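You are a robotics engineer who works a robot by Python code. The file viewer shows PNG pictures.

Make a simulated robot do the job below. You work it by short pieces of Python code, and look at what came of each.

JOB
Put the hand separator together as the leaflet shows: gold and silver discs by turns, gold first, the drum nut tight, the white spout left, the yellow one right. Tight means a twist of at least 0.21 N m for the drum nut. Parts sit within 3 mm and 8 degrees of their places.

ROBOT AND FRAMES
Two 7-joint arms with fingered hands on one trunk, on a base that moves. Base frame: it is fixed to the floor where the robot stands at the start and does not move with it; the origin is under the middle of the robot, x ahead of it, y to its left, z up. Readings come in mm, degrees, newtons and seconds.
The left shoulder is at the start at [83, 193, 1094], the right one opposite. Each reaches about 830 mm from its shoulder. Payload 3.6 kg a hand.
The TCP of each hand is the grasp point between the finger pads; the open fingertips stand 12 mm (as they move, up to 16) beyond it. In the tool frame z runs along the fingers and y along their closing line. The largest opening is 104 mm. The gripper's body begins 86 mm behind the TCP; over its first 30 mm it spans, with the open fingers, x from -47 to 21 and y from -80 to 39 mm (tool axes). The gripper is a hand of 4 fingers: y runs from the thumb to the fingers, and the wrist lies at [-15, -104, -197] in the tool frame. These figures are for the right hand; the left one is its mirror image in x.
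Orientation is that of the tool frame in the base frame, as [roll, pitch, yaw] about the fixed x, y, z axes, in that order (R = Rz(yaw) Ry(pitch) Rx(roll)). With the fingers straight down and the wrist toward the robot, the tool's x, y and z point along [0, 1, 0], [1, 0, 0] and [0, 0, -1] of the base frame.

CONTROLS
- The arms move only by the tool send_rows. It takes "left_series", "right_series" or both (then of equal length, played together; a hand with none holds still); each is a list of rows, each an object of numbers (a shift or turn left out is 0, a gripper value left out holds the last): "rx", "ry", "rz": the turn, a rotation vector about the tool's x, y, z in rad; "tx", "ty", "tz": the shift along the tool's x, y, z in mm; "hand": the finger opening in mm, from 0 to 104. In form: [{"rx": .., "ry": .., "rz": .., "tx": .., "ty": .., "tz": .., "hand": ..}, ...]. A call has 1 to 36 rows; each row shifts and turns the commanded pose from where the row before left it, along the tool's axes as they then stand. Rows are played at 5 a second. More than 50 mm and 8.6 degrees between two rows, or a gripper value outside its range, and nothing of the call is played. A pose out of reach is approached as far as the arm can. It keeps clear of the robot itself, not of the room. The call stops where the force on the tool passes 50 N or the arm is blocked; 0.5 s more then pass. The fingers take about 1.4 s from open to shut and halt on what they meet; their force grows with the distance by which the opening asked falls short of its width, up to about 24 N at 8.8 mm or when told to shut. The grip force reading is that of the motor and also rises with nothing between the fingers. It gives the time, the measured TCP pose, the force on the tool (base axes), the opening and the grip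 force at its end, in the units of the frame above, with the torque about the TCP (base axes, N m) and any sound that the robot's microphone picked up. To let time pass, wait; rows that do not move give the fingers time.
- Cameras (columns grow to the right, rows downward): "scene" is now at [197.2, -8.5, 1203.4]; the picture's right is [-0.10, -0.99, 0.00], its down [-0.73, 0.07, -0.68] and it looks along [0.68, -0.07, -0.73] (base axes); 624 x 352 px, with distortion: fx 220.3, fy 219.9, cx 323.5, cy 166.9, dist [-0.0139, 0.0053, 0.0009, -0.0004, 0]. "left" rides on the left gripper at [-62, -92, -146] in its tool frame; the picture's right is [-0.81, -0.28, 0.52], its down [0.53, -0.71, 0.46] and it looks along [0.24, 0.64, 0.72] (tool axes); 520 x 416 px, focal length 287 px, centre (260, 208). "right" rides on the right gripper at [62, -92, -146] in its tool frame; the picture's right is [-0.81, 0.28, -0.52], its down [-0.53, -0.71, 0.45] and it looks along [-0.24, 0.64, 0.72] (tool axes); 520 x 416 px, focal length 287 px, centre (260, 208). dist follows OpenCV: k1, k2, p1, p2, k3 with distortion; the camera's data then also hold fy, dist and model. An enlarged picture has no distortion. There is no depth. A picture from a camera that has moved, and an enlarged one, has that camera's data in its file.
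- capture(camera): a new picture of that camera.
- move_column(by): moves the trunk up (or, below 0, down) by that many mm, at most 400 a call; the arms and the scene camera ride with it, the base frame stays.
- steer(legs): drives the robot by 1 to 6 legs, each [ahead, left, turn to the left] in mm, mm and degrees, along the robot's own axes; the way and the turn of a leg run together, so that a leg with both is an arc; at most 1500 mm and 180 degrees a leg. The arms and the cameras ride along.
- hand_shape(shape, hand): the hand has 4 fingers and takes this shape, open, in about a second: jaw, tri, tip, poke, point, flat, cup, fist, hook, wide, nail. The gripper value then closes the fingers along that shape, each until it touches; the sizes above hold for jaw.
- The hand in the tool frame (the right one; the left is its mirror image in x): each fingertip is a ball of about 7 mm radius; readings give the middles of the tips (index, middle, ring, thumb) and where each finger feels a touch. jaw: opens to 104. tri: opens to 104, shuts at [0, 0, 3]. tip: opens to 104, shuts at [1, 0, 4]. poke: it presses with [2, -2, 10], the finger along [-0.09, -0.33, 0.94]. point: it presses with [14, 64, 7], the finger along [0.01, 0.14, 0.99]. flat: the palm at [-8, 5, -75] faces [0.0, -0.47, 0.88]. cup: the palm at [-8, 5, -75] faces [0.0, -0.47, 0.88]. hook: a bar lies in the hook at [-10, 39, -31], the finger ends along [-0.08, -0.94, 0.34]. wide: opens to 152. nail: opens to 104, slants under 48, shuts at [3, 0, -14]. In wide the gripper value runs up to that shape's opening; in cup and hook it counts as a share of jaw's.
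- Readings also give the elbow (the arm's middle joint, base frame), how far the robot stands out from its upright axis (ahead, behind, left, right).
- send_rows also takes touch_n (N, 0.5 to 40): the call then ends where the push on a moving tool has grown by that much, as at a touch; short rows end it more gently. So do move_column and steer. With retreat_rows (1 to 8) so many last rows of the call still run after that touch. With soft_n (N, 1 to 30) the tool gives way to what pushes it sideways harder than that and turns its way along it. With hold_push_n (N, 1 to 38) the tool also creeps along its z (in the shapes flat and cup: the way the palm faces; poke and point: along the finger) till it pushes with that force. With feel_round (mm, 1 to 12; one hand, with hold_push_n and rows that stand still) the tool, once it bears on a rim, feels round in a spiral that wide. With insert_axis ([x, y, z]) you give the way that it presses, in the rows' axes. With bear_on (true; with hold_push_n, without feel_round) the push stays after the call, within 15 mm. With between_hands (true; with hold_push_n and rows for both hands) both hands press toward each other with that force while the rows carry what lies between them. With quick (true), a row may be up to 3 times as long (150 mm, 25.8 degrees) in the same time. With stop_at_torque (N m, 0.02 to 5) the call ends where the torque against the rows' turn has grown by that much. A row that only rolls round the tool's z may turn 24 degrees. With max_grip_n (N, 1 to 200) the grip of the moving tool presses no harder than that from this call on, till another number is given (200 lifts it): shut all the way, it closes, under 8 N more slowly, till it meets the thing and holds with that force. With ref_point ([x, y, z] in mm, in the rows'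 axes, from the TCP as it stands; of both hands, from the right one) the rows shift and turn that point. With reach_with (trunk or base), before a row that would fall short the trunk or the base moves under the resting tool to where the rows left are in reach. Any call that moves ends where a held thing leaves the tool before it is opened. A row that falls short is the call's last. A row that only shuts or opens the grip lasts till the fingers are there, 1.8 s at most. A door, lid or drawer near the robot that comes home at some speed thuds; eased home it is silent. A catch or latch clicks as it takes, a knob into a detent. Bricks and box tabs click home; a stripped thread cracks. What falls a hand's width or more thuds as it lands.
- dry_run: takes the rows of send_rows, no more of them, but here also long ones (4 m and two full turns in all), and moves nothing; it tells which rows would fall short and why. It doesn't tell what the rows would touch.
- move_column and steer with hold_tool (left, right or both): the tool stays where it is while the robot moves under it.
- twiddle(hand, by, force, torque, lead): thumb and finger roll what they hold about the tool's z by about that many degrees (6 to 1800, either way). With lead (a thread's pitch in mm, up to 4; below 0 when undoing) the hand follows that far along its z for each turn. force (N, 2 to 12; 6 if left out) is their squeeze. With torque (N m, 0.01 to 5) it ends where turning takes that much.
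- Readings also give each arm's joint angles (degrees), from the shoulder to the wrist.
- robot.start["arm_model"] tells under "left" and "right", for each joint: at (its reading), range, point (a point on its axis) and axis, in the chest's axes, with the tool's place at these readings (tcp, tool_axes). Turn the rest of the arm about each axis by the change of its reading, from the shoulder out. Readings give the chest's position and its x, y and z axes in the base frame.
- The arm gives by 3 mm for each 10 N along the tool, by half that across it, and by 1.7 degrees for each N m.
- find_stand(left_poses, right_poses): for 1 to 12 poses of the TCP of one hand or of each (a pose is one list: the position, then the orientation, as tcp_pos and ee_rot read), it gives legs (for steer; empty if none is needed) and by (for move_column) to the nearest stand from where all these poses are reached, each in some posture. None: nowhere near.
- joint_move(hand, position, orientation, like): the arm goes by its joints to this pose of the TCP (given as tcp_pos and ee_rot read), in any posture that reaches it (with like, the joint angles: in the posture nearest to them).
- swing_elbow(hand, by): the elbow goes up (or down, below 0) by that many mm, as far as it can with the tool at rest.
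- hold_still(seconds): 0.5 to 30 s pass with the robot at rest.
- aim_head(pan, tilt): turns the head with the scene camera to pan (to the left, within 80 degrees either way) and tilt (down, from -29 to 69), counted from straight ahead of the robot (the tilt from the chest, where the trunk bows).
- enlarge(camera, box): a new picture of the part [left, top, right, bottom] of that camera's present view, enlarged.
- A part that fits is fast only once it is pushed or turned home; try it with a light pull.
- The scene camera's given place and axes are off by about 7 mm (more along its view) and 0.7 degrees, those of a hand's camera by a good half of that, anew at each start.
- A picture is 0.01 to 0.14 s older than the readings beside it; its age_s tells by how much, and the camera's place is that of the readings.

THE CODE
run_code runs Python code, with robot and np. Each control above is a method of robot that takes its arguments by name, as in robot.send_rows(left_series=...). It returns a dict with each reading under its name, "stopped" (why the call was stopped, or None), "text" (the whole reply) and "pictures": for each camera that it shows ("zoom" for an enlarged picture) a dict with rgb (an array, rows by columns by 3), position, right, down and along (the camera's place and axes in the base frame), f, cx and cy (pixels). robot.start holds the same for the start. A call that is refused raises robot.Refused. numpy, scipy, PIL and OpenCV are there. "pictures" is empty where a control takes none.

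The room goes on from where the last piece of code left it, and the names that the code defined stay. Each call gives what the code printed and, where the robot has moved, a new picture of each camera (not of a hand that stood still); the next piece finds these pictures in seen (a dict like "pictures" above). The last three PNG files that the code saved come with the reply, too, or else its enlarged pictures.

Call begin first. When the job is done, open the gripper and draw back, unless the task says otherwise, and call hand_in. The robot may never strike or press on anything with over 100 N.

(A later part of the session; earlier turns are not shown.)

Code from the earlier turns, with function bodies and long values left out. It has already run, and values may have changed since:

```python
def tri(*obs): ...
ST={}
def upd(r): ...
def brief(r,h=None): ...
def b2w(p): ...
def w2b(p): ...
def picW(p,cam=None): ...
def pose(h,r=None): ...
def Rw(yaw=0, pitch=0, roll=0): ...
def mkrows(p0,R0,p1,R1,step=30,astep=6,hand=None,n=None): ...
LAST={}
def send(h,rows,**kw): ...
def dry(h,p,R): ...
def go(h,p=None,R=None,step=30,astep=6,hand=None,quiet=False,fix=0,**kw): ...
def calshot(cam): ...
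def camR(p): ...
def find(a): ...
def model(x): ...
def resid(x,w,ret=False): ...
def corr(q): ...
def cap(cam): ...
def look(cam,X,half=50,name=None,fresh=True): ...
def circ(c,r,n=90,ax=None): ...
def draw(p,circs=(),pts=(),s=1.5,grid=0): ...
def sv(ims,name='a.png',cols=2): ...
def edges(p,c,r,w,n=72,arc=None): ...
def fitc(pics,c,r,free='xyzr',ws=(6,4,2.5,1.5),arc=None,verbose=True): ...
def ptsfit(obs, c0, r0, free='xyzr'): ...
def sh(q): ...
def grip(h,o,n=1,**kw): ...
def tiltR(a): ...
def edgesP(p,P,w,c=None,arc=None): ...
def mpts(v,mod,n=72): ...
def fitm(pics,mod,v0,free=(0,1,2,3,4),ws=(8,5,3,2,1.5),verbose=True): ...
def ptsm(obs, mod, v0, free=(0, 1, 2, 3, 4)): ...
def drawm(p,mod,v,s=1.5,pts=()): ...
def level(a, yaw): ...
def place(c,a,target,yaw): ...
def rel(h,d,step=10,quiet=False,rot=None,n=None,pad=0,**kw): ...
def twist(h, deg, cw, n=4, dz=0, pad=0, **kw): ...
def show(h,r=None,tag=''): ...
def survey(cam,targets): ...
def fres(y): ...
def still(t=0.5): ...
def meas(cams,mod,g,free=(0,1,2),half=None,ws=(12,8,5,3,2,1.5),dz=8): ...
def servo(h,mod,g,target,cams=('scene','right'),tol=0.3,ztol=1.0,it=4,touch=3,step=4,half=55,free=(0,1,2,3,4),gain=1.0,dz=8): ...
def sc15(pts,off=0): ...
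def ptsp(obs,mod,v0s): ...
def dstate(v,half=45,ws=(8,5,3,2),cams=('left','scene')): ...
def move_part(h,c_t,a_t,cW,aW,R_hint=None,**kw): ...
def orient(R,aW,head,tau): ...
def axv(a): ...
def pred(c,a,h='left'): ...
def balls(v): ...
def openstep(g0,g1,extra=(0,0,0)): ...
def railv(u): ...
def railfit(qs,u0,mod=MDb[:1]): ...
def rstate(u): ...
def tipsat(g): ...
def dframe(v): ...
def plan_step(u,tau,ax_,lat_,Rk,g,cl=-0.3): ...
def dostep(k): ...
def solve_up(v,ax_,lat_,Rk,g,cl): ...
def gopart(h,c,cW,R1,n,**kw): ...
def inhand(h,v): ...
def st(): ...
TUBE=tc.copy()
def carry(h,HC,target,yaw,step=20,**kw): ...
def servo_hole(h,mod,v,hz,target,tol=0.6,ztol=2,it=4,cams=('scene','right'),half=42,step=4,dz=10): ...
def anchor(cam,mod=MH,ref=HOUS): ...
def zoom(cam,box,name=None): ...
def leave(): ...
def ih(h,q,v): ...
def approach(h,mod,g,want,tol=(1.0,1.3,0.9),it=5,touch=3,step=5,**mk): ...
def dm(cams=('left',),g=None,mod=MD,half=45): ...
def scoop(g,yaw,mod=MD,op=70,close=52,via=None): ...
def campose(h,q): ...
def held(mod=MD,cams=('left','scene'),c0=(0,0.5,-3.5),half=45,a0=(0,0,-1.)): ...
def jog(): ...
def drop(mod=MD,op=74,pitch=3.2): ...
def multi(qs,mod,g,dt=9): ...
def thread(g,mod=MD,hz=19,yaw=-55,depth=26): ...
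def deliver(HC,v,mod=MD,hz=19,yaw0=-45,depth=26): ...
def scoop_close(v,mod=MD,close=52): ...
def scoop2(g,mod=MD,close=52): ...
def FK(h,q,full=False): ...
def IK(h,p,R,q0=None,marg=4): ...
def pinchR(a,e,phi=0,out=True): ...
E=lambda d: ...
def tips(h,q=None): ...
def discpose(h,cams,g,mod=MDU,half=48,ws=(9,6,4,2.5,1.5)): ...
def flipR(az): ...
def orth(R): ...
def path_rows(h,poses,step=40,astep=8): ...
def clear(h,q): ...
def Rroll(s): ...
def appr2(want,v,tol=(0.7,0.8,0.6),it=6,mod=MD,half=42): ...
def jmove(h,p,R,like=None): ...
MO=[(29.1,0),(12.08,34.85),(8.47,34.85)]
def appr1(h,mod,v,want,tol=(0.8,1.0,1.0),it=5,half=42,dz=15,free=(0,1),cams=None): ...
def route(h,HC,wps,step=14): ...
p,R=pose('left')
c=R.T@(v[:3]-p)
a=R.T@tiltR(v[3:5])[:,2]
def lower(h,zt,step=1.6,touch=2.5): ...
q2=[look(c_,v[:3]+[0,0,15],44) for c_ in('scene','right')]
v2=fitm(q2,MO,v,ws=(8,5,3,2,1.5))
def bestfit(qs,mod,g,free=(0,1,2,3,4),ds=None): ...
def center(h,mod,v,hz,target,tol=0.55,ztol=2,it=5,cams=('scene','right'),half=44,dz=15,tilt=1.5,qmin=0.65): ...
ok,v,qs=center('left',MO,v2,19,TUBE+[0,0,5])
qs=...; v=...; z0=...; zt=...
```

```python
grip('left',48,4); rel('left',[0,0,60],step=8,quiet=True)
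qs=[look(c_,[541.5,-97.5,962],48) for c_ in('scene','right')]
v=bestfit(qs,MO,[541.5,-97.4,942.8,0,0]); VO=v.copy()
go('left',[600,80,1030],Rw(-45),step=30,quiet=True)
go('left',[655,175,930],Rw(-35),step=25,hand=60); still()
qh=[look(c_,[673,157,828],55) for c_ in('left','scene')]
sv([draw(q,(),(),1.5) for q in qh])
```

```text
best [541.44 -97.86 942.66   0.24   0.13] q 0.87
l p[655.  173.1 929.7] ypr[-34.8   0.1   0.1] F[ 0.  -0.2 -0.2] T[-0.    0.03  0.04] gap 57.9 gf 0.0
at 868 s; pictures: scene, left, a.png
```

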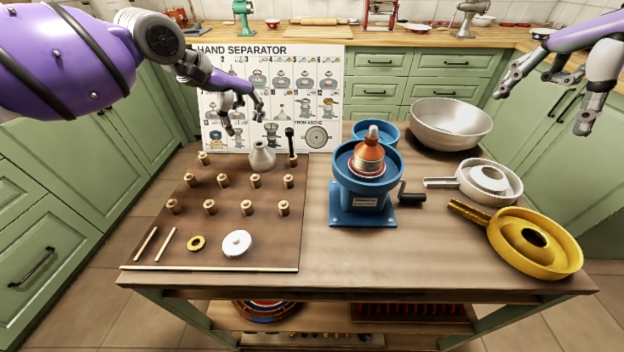

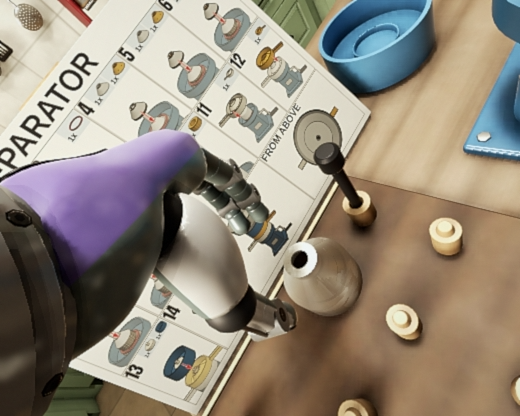

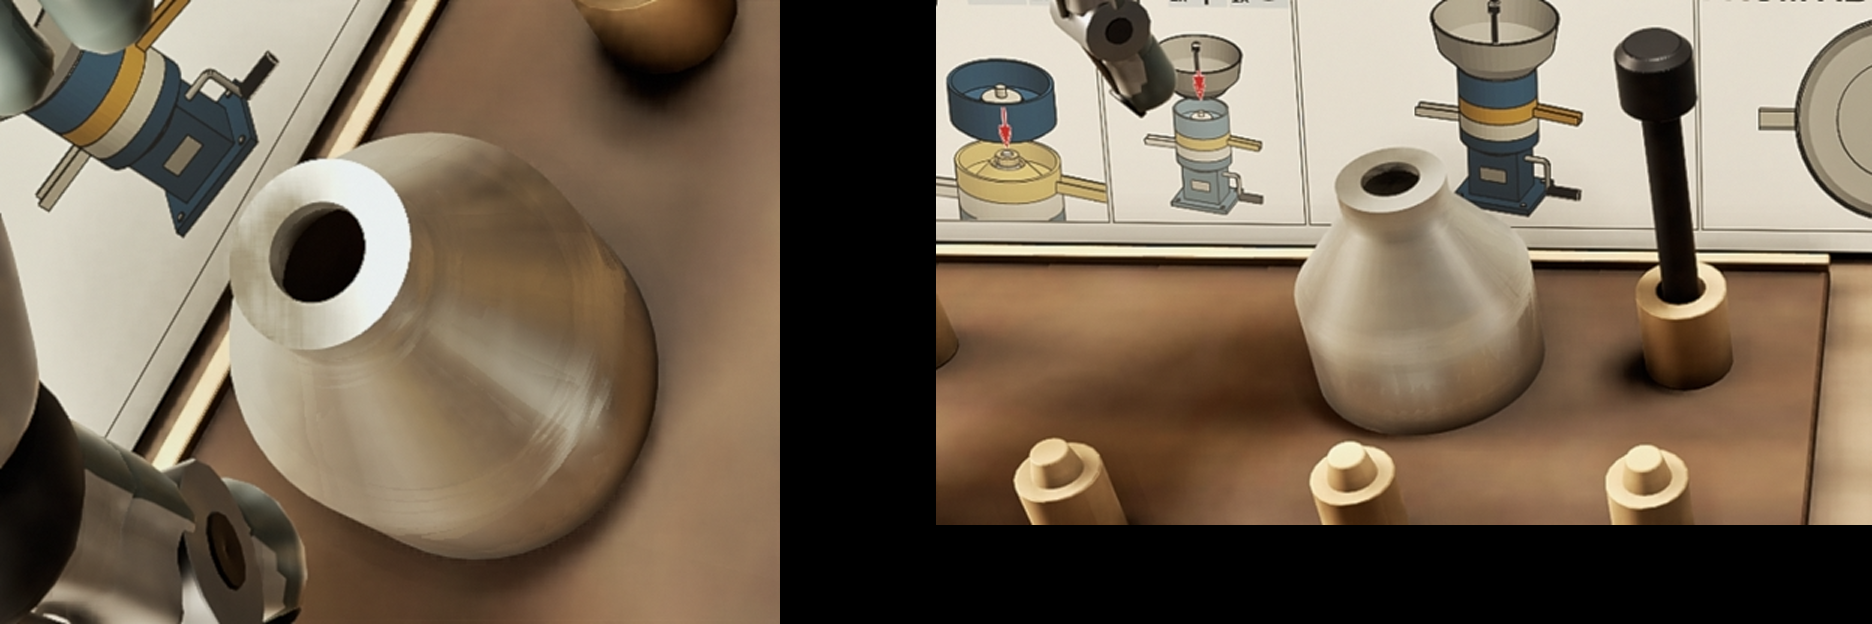

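```python
X,er=tri((qh[0],317/1.5,252/1.5),(qh[1],(1390-936)/1.5,180/1.5)); print(X,er)
a=fitc(qh,X,16); b=fitc(qh,X,8.45)
top=a[0]
for z in(788.3,):
    c=fitc(qh,[top[0],top[1],z],35.5,free='zr',arc=None)
qz=[look('scene',top-[0,0,12],24),look('left',top-[0,0,10],30)]
MHD=[(16,0),(8.45,0),(16,-8),(35.5,-35),(35.5,788.3-top[2])]
sv([drawm(q,MHD,top,1.5) for q in qz+qh[::-1]])
```

```text
[673.23 156.31 859.36] [0.07 0.07]
c [672.93 156.28 860.09] r 15.98 med 0.17 138
c [673.07 156.35 860.07] r 8.44 med 0.02 144
c [672.93 156.28 789.6 ] r 35.35 med 0.22 83
at 868 s; pictures: a.png
```

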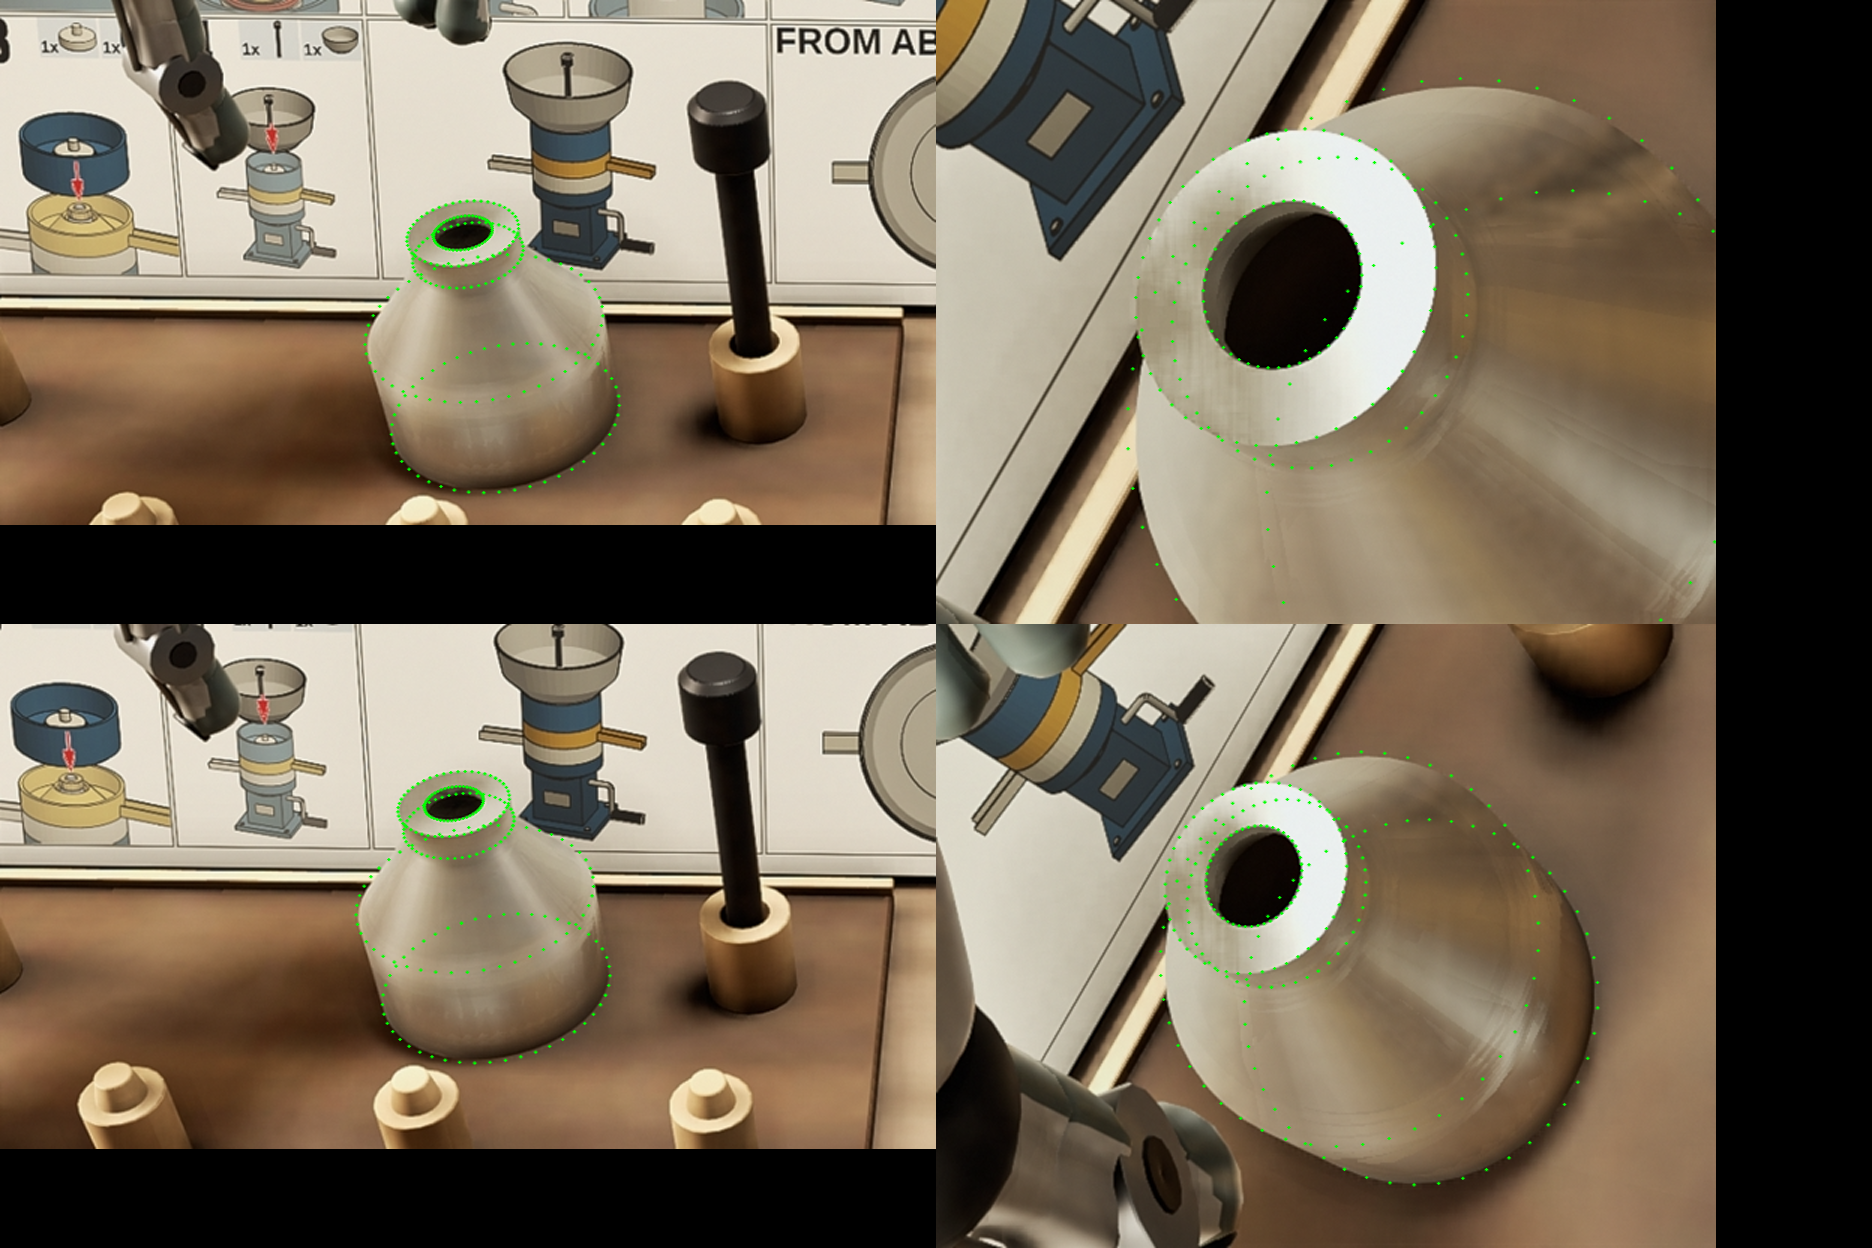

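```python
MHO=[(16,0),(8.45,0),(35.3,-70.8)]
v=np.array([673,156.3,860.1,0,0])
go('left',[673,156.3,885],Rw(-35),step=10,hand=50,quiet=True); still()
v,qs=appr1('left',MHO[:2],v,[0,0.7,14],tol=(1.5,1.5,3),dz=0,half=30)
v,qs=appr1('left',MHO[:2],v,[0,0.7,-0.8],dz=0,half=30,tol=(0.8,1,0.7))
im=drawm(qs[0],MHO,v)
grip('left',35,2,max_grip_n=6); grip('left',22,5); show('left'); print(LAST['r'].get('left_touch'))
rel('left',[0,0,8],step=1.5,pad=3); print(LAST['r'].get('left_touch'))
def held2(h,mod,c0,a0=(0,0,-1.),cams=('scene',),half=48,dz=0):
    p,R=campose(h,cap(h)); g=np.r_[p+R@np.array(c0,float),axv(R@np.array(a0))]
    qs=[look(c_,g[:3]+[0,0,dz],half) for c_ in (h,)+tuple(cams)]
    v=bestfit(qs,mod,g,ds=[(0,0,0,0,0),(0,0,0,4,0),(0,0,0,-4,0),(0,0,0,0,4),(0,0,0,0,-4),(0,0,2,0,0),(0,0,-2,0,0)])
    c=R.T@(v[:3]-p); a=R.T@tiltR(v[3:5])[:,2]; print('   held',c,a.round(3)); return (c,a),v,qs
HC,v,qs=held2('left',MHO,(0,0.7,-0.8),half=58,dz=-28)
sv([im]+[drawm(q,MHO,v,1.2) for q in qs])
```

```text
fit [674.09 155.73 860.1    0.     0.  ] inl 0.93 142
  in hand [-0.79 -1.01 24.36]
fit [673.02 156.69 860.1    0.     0.  ] inl 0.91 139
  in hand [ 0.56  0.94 14.41]
fit [673.03 156.7  860.1    0.     0.  ] inl 0.94 141
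  in hand [ 0.57  0.95 14.41]
fit [672.69 156.57 860.1    0.     0.  ] inl 0.91 132
  in hand [ 0.08  1.46 -0.24]
l p[670.8 158.6 859.4] ypr[-34.8   0.2   0.2] Fm[-0.  -0.2 -0. ] T[ 0.04  0.02 -0.01] gap 26.8 gf 5.8 xx-x 
[[-7.0, 16.2, 4.0], [6.5, 16.0, 4.8], None, [0.7, -13.8, 3.1]]
l p[672.8 158.6 865.8] ypr[-34.8   0.2   0.2] Fm[-0.1 -0.2 -0.9] T[0.01 0.02 0.02] gap 26.8 gf 6.0 xx-x 
[[-8.0, 15.7, 3.5], [7.9, 15.7, 4.2], None, [-0.1, -14.1, 2.2]]
best [672.64 156.17 867.91  -0.1   -0.18] q 0.89
   held [-0.45  0.14 -1.4 ] [ 0.01 -0.   -1.  ]
at 878 s; pictures: scene, left, a.png
```

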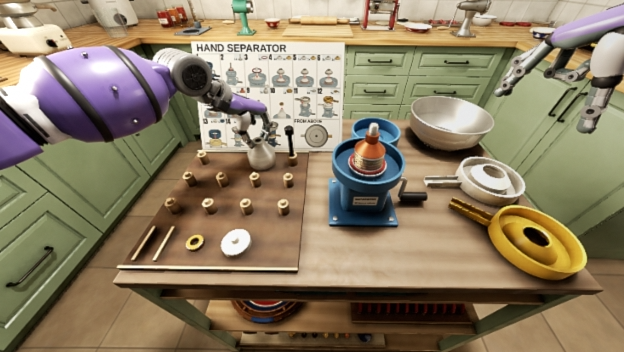

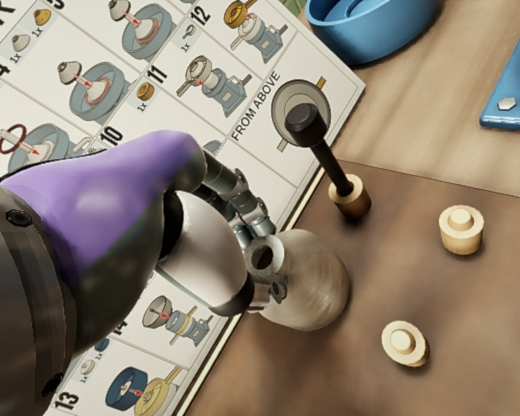

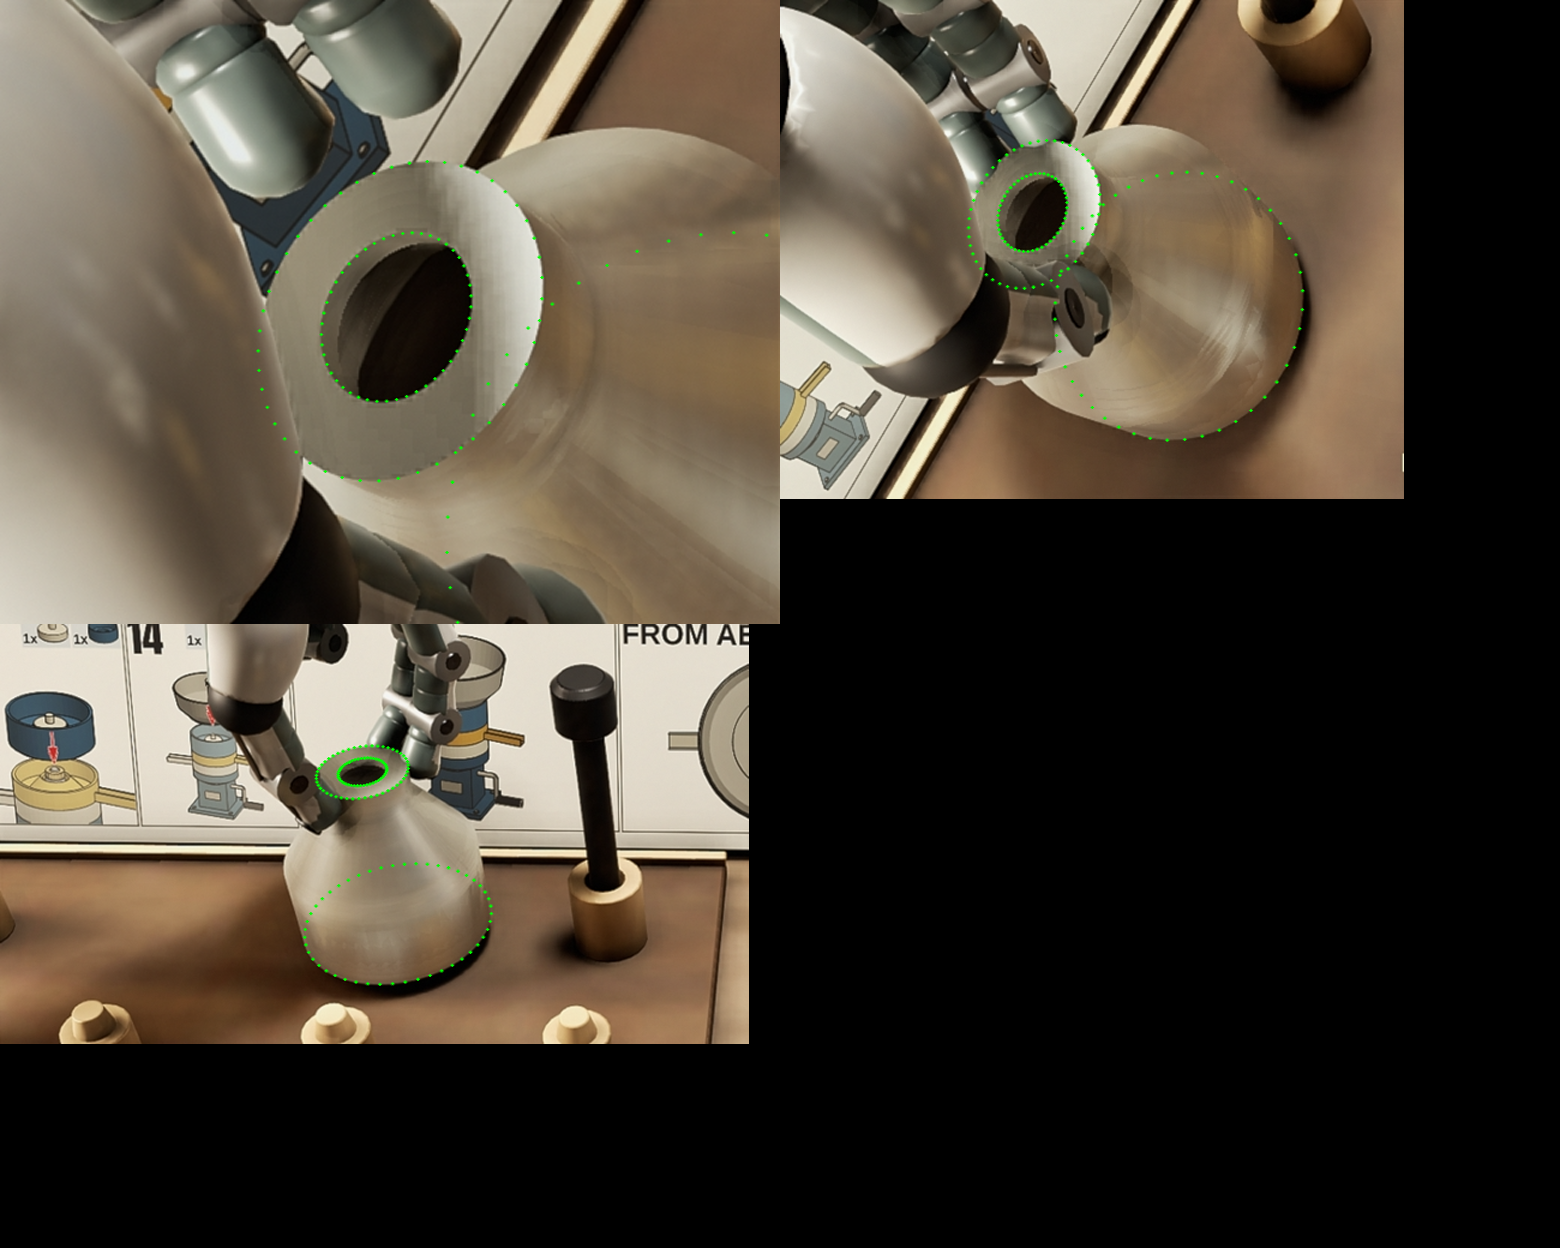

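```python
rel('left',[0,0,15],step=3,quiet=True); upd(robot.hold_still(seconds=3))
HC2,v,qs=held2('left',MHO,HC[0],HC[1],half=58,dz=-28)
if abs(HC2[0][2]-HC[0][2])<0.8:
    HC=HC2
    ok=route('left',HC,[([660,160,940],-35),([580,130,1030],-45),([550,10,1080],-52),([TUBE[0],TUBE[1],1080],-55)],step=12)
    if ok: ok=route('left',HC,[([TUBE[0],TUBE[1],1035],-55)],step=6)
    show('left'); HC,v,qs=held2('left',MHO,HC[0],HC[1],half=58,dz=-28)
    anchor('scene'); anchor('right')
    qs=[look(c_,v[:3]+[0,0,-30],56) for c_ in('scene','right')]; v=bestfit(qs,MHO,v)
    sv([drawm(q,MHO,v) for q in qs])
```

```text
best [670.56 156.3  884.5    0.34  -0.16] q 0.83
   held [-1.07 -1.17 -3.9 ] [-0.  0. -1.]
at 883 s; pictures: scene, left, 1919_zoom.png, 1921_zoom.png
```

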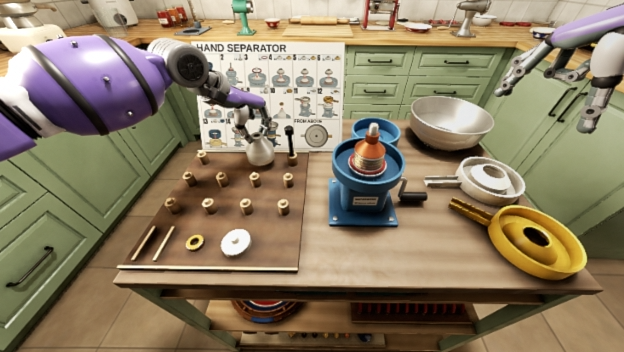

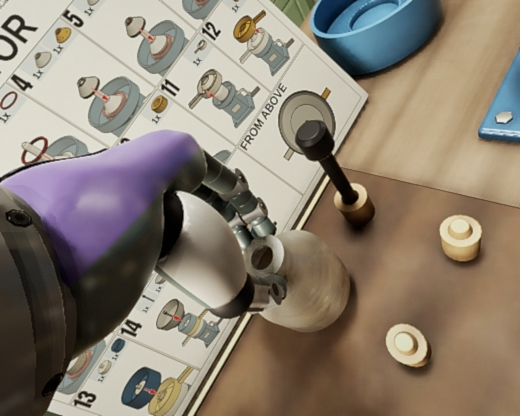

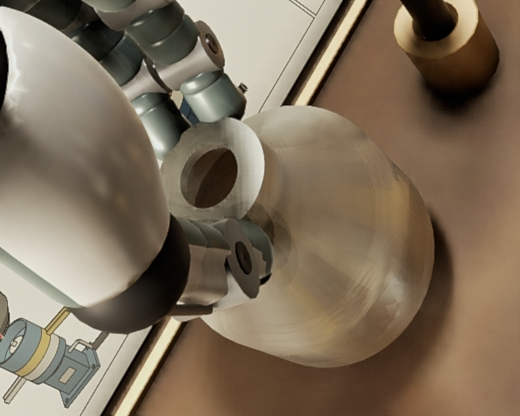

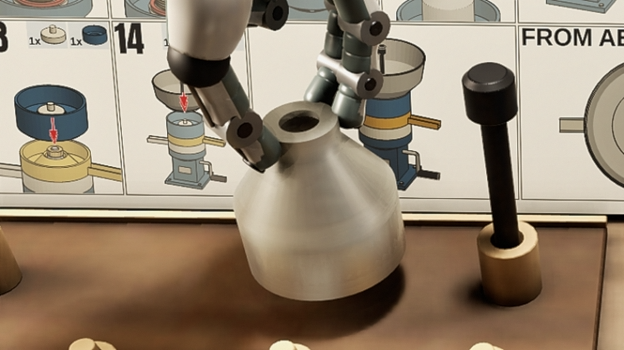

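```python
HC=(np.array([-0.4,0.1,-1.6]),np.array([0,0,-1.]))
ok=route('left',HC,[([660,160,940],-35),([580,130,1030],-45),([550,10,1080],-52),([TUBE[0],TUBE[1],1080],-55)],step=12)
if ok: ok=route('left',HC,[([TUBE[0],TUBE[1],1035],-55)],step=6)
show('left'); HC2,v,qs=held2('left',MHO,HC[0],HC[1],half=58,dz=-28)
anchor('scene'); anchor('right')
qs=[look(c_,v[:3]+[0,0,-30],56) for c_ in('scene','right')]; v=bestfit(qs,MHO,v)
sv([drawm(q,MHO,v) for q in qs])
```

```text
l p[ 543.7  -99.2 1033.6] ypr[-55.4   0.2  -0.1] F[ 0.1  0.4 -1.1] T[0.02 0.02 0.01] gap 27.1 gf 5.7 xx-x 
best [ 545.74  -99.64 1033.28    0.27   -1.22] q 0.77
   held [ 0.35  0.1  -0.5 ] [-0.02 -0.   -1.  ]
anchor scene [-0.19 -0.1   0.  ] q 1.00
anchor right [1.24 1.05 0.  ] q 1.00
best [ 544.29  -98.73 1034.22    0.3    -1.25] q 0.92
at 895 s; pictures: scene, left, a.png
```

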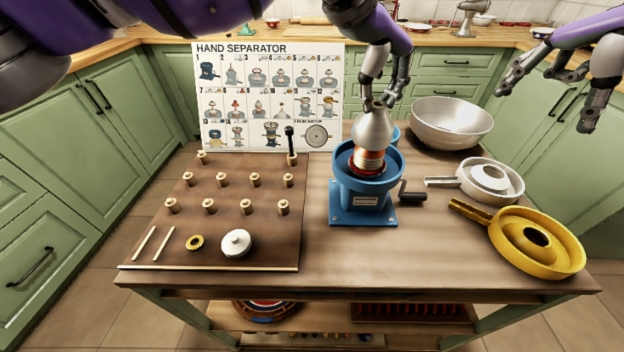

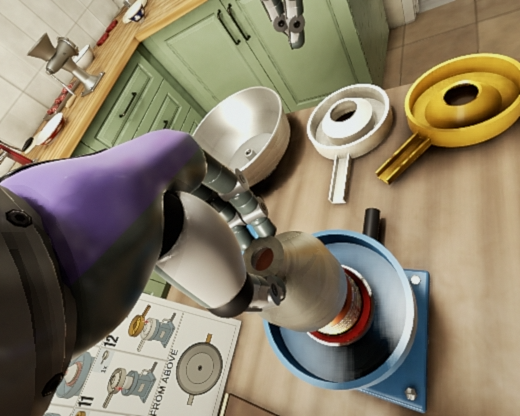

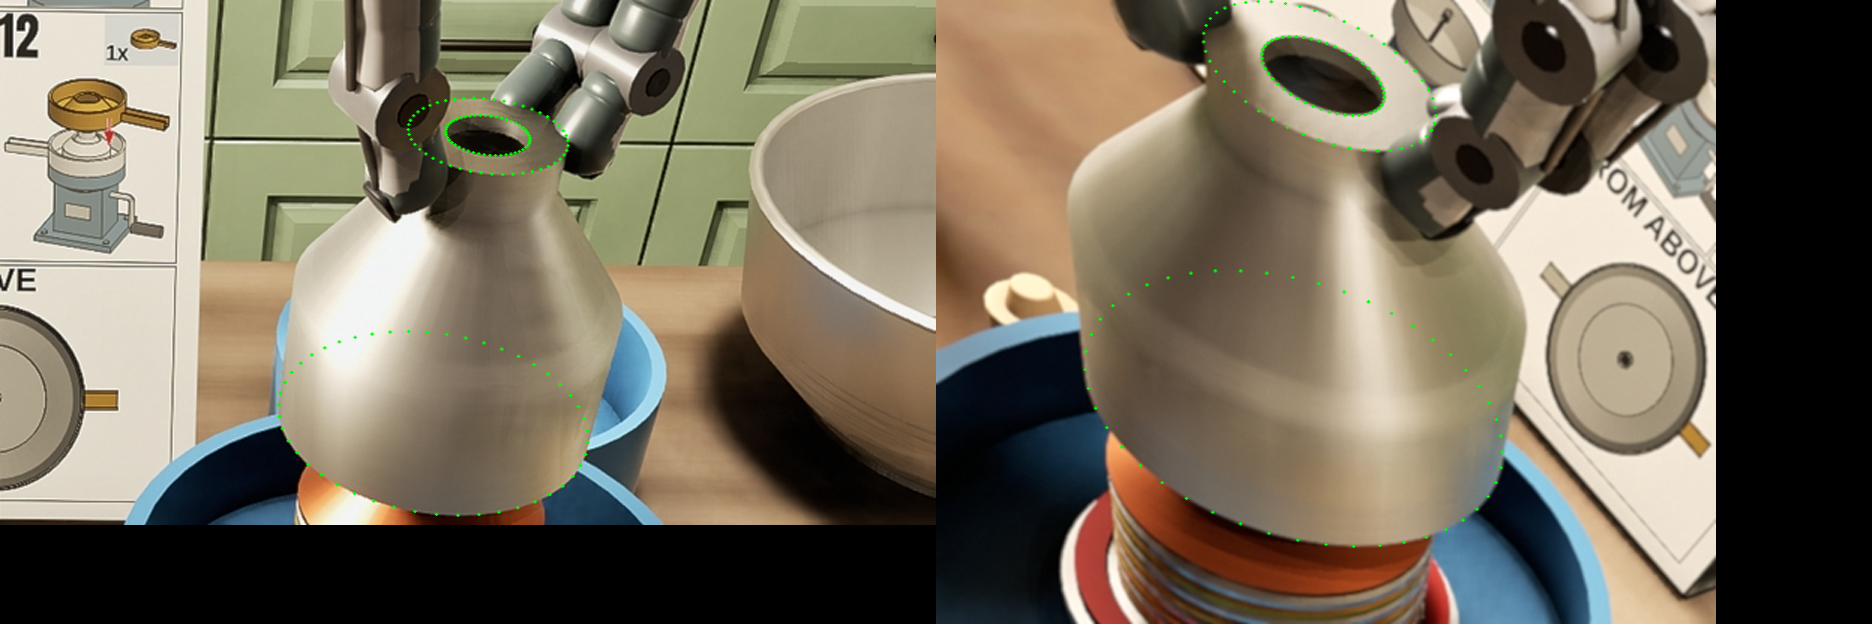

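```python
ok,v,qs=center('left',MHO,v,0,[541.7,-97.5,1024],tol=0.9,half=56,dz=-30,tilt=0.9)
if ok: ok,v,qs=center('left',MHO,v,0,[541.8,-97.4,1005],tol=0.55,half=56,dz=-30,tilt=0.9)
if ok:
    z0=pose('left')[0][2]; zt=z0-(v[2]-981.3)-1.5; print(z0,zt)
    r=lower('left',zt,step=1.4,touch=3); show('left')
    qs=[look(c_,[541.5,-97.5,950],58) for c_ in('scene','right')]
    v=bestfit(qs,MHO,[541.5,-97.4,v[2]-(z0-pose('left')[0][2]),0,0])
sv([drawm(q,MHO,v) for q in qs])
```

```text
best [ 544.31  -98.74 1034.21    0.27   -1.25] q 0.92
   off [ 2.61 -1.24 10.21] tilt 1.3
best [ 541.54  -97.87 1022.82    0.73   -0.23] q 0.92
   off [-0.16 -0.37 -1.18] tilt 0.8
best [ 541.53  -97.89 1022.82    0.74   -0.21] q 0.93
   off [-0.27 -0.49 17.82] tilt 0.8
best [ 541.89  -97.46 1004.91    0.73   -0.19] q 0.88
   off [ 0.09 -0.06 -0.09] tilt 0.8
1004.7 979.5876824618251
l p[540.6 -96.8 980.9] ypr[-55.4  -0.3  -0.9] F[ 0.3 -0.5  1.4] T[0.01 0.01 0.01] gap 26.7 gf 6.4 xx-x {'stopped': 'stopped in row 19 (left hand): the force on the tool changed by as much as was asked; the commanded pose now l'}
l p[540.6 -96.8 980.9] ypr[-55.4  -0.3  -0.9] F[ 0.3 -0.5  1.4] T[0.01 0.01 0.01] gap 26.7 gf 6.4 xx-x {'stopped': 'stopped in row 19 (left hand): the force on the tool changed by as much as was asked; the commanded pose now l'}
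best [542.61 -97.75 981.01  -0.19   0.3 ] q 0.82
at 903 s; pictures: scene, left, a.png
```

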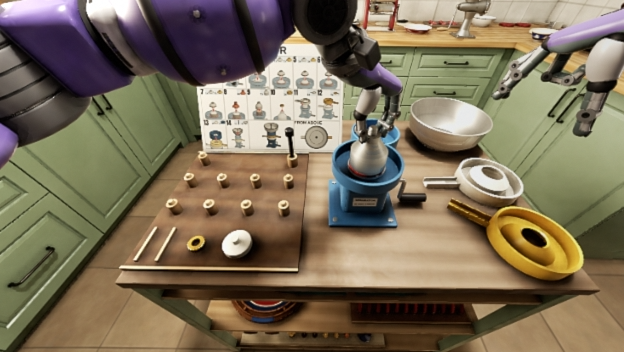

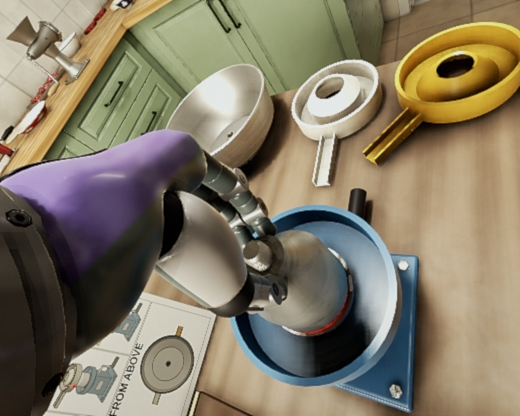

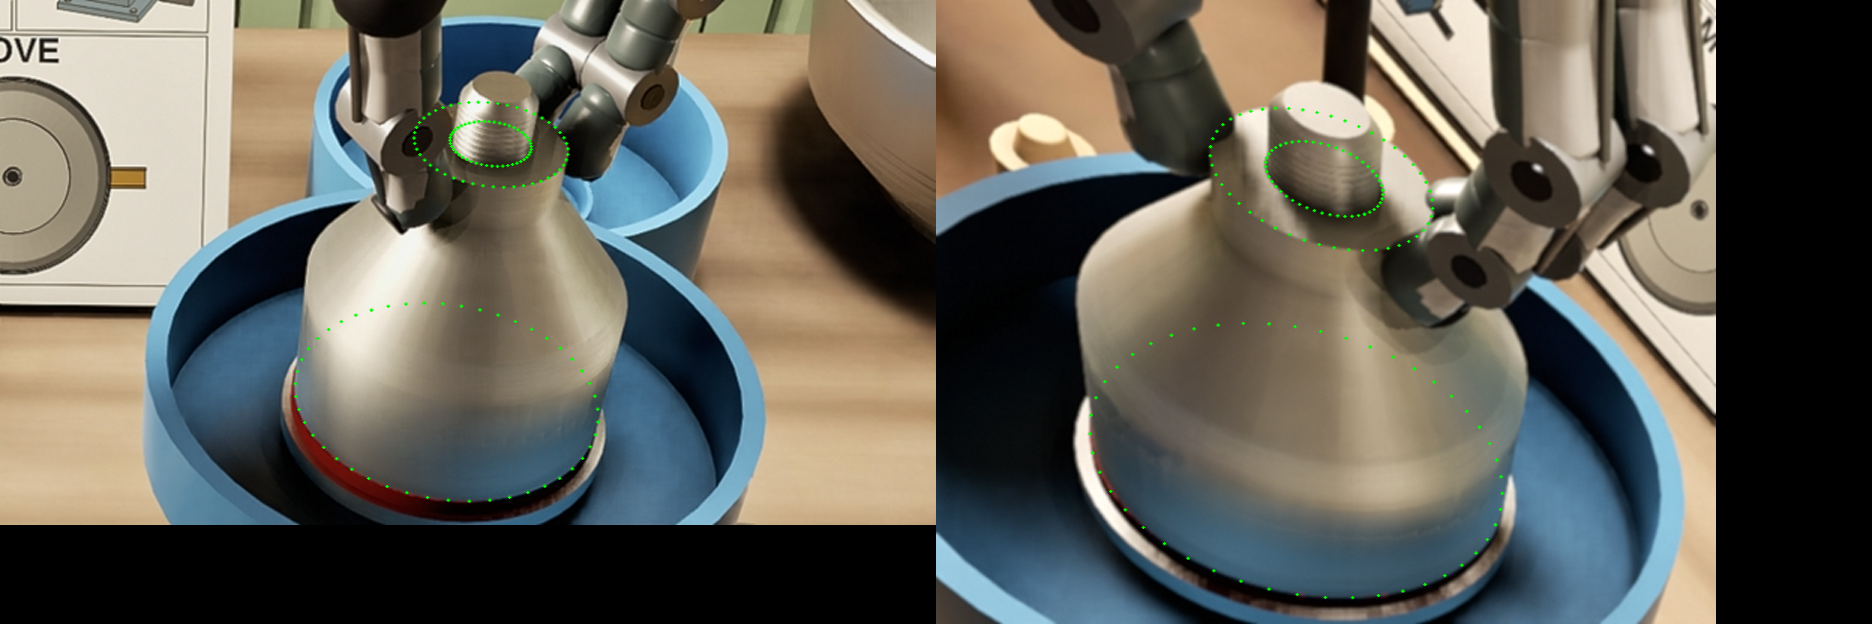

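```python
grip('left',52,4); rel('left',[0,0,55],step=8,quiet=True)
qs=[look(c_,[541.5,-97.5,950],58) for c_ in('scene','right')]
VH=bestfit(qs,MHO,[541.8,-97.4,981,0,0])
go('left',[490,100,1020],Rw(-55),step=30,quiet=True)
print(dry('left',[431,243,800],Rw(-55)))
go('left',[431,243,850],Rw(-55),step=25,hand=52); still()
qn=[look(c_,[431,243,796],28) for c_ in('left','scene')]
sv([draw(q,(),(),1.5) for q in qn])
```

```text
best [542.84 -97.96 981.1   -0.08   0.51] q 0.83
every row is in reach
left fingertips at the last pose, as now bent (base frame): [[535.0, 103.0, 797.0], [545.0, 116.0, 797.0], [524.0, 154.0, 857.0], [487.0, 151.0, 798.0]]
l p[429.1 244.5 852.2] ypr[-54.8  -0.2  -0. ] F[-0.5  0.1  0.1] T[ 0.04  0.01 -0.04] gap 51.4 gf 0.1
at 912 s; pictures: scene, left, a.png
```

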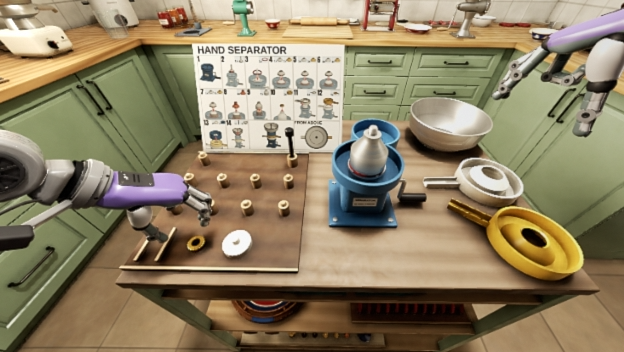

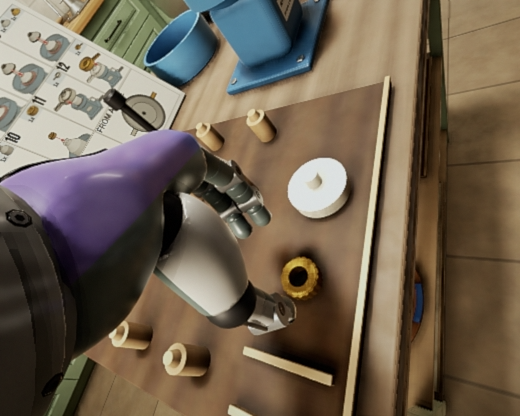

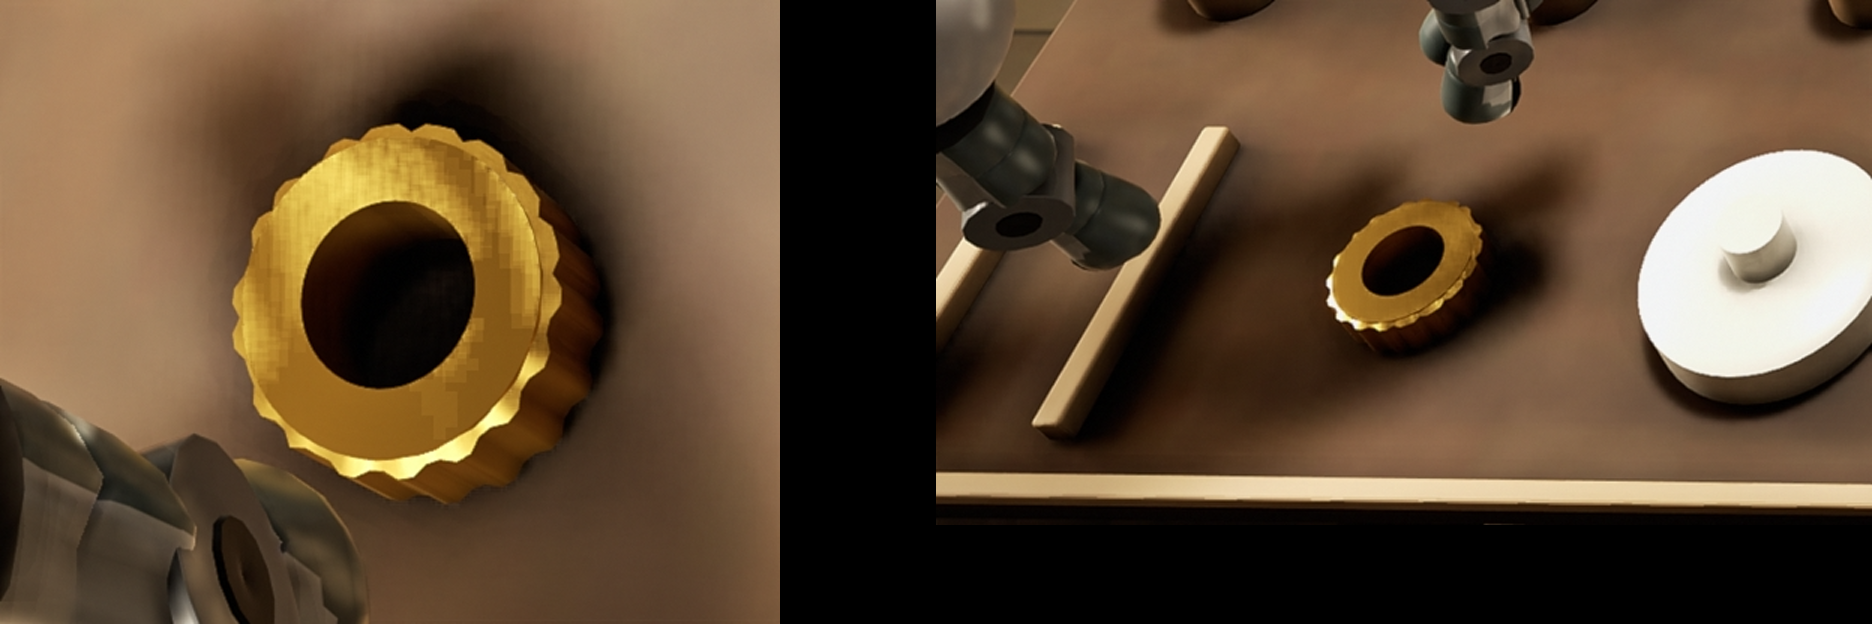

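```python
X,er=tri((qn[0],388/1.5,295/1.5),(qn[1],(1403-936)/1.5,260/1.5)); print(X,er)
b=fitc(qn,X,8.35); a=fitc(qn,b[0],14.6,free='r',ws=(3,2,1.5))
q=cap('scene')
z1=zoom('scene',[255,85,355,155]); z2=zoom('scene',[190,85,290,155])
sv([draw(z1,(),(),1.5),draw(z2,(),(),1.5)])
```

```text
[429.76 242.36 799.43] [0.04 0.04]
c [429.74 242.27 799.87] r 8.44 med 0.02 144
c [429.74 242.27 799.87] r 14.53 med 0.25 141
at 912 s; pictures: a.png
```

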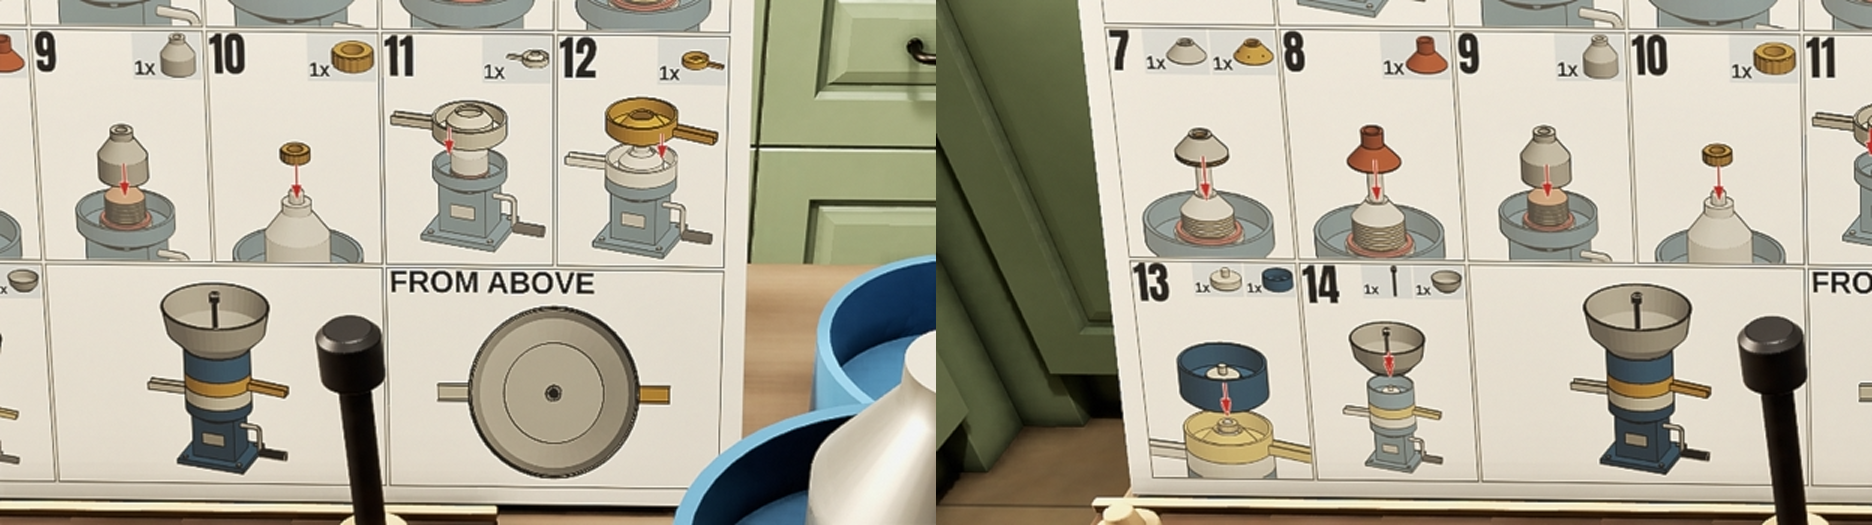

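```python
MN=[(8.44,0),(14.53,0)]
v=np.array([429.74,242.27,799.87,0,0])
grip('left',44,2)
v,qs=appr1('left',MN,v,[0,0.7,16],tol=(1.2,1.2,3),dz=0,half=28)
v,qs=appr1('left',MN,v,[0,0.7,4.5],dz=0,half=28,tol=(0.8,1,1.0))
r=rel('left',[0,0,-6],step=0.6,touch_n=2,pad=2)
q=look('left',v[:3],28); v=fitm([q],MN,v,free=(0,1)); print(ih('left',q,v)[0])
sv([drawm(q,MN,v),look('scene',v[:3],30)])
```

```text
fit [429.68 242.23 799.87   0.     0.  ] inl 0.88 143
  in hand [-2.39  1.44 50.84]
fit [428.   242.32 799.87   0.     0.  ] inl 0.89 144
  in hand [ 0.94 -0.53 15.64]
fit [428.59 242.02 799.87   0.     0.  ] inl 0.89 143
  in hand [ 0.32  0.2  15.51]
fit [428.59 242.02 799.87   0.     0.  ] inl 0.89 144
  in hand [ 0.32  0.19 15.51]
fit [429.58 242.75 799.87   0.     0.  ] inl 0.87 144
  in hand [-0.57  1.14  4.36]
l p[427.6 242.6 799.7] ypr[-54.8  -0.2   0.1] Fm[-0.1 -0.3  1.4] T[-0.05 -0.    0.01] gap 44.3 gf 0.2 xx-- 
fit [429.14 241.78 799.87   0.     0.  ] inl 0.77 142
[-1.52 -0.11 -2.23]
at 921 s; pictures: scene, left, a.png
```

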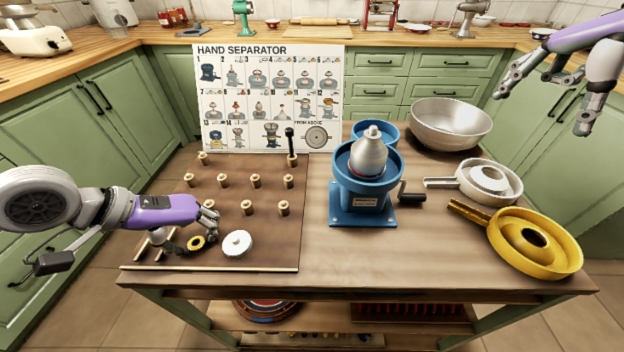

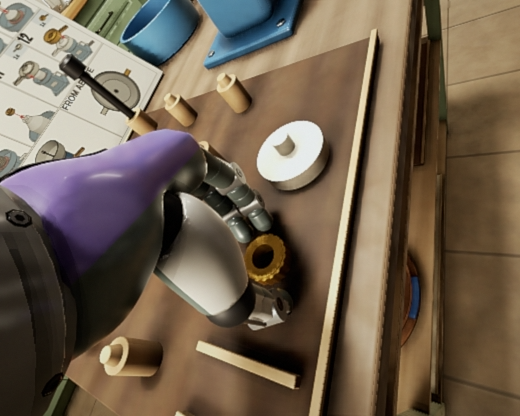

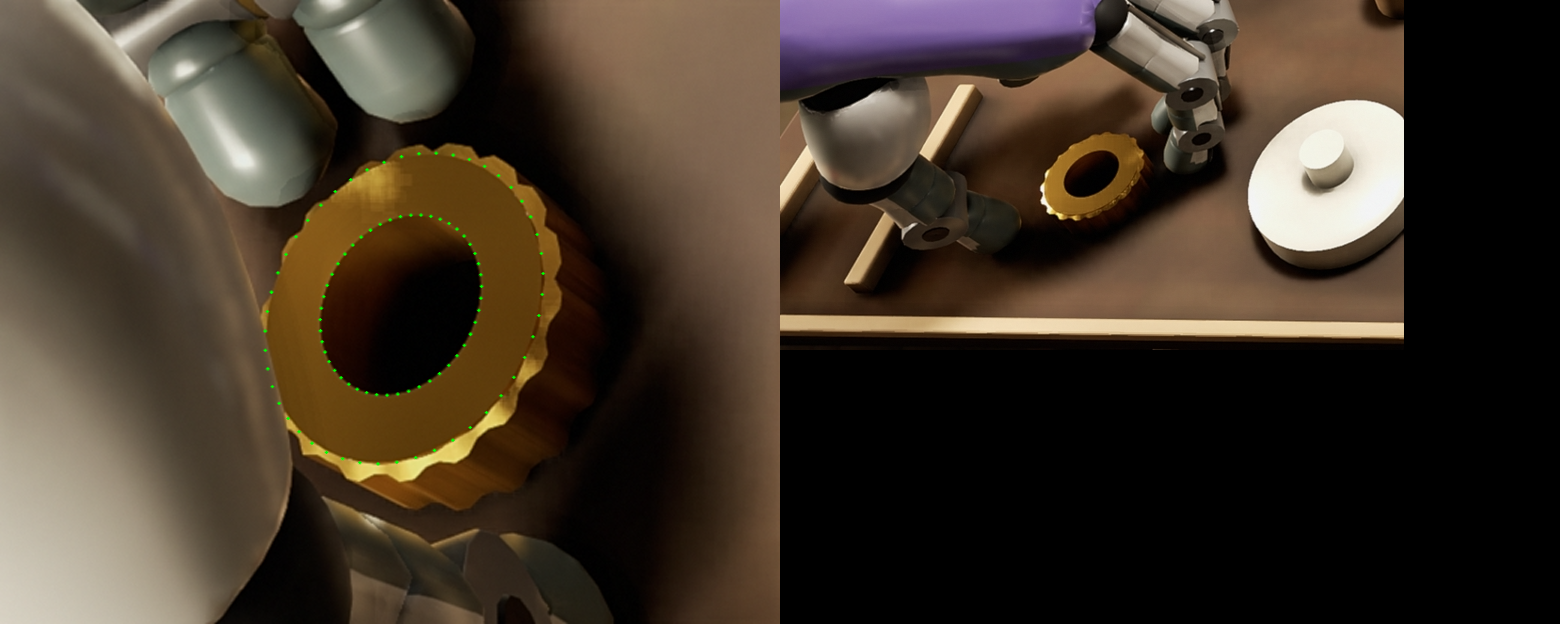

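```python
rel('left',pose('left')[1]@np.array([-1.0,-0.4,-1.1]),step=0.6,pad=3,quiet=True)
grip('left',35,2,max_grip_n=6); grip('left',22,5); show('left'); print(LAST['r'].get('left_touch'))
rel('left',[0,0,10],step=2,pad=3); print(LAST['r'].get('left_touch'))
HC,v,qs=held2('left',MN,(0,0.3,-1.2),half=28)
sv([drawm(q,MN,v,1.4) for q in qs])
```

```text
l p[427.2 245.3 800.2] ypr[-54.8  -0.3   0.1] Fm[-0.  -0.2  0.5] T[ 0.   -0.03 -0.01] gap 27.1 gf 5.1 xx-x 
[[-6.8, 14.5, 4.2], [4.8, 15.9, 4.5], None, [-1.8, -14.2, 3.0]]
l p[427.  244.  809.8] ypr[-54.8  -0.3   0.1] Fm[ 0.1  0.2 -0.6] T[ 0.   -0.03  0.01] gap 25.8 gf 5.9 xx-x 
[[-7.6, 14.4, 4.3], [6.3, 13.8, 3.7], None, [-0.8, -14.2, 2.8]]
best [427.52 242.33 809.58  -0.73   0.85] q 0.56
   held [-0.55  0.46 -0.72] [ 0.02 -0.01 -1.  ]
at 927 s; pictures: scene, left, a.png
```

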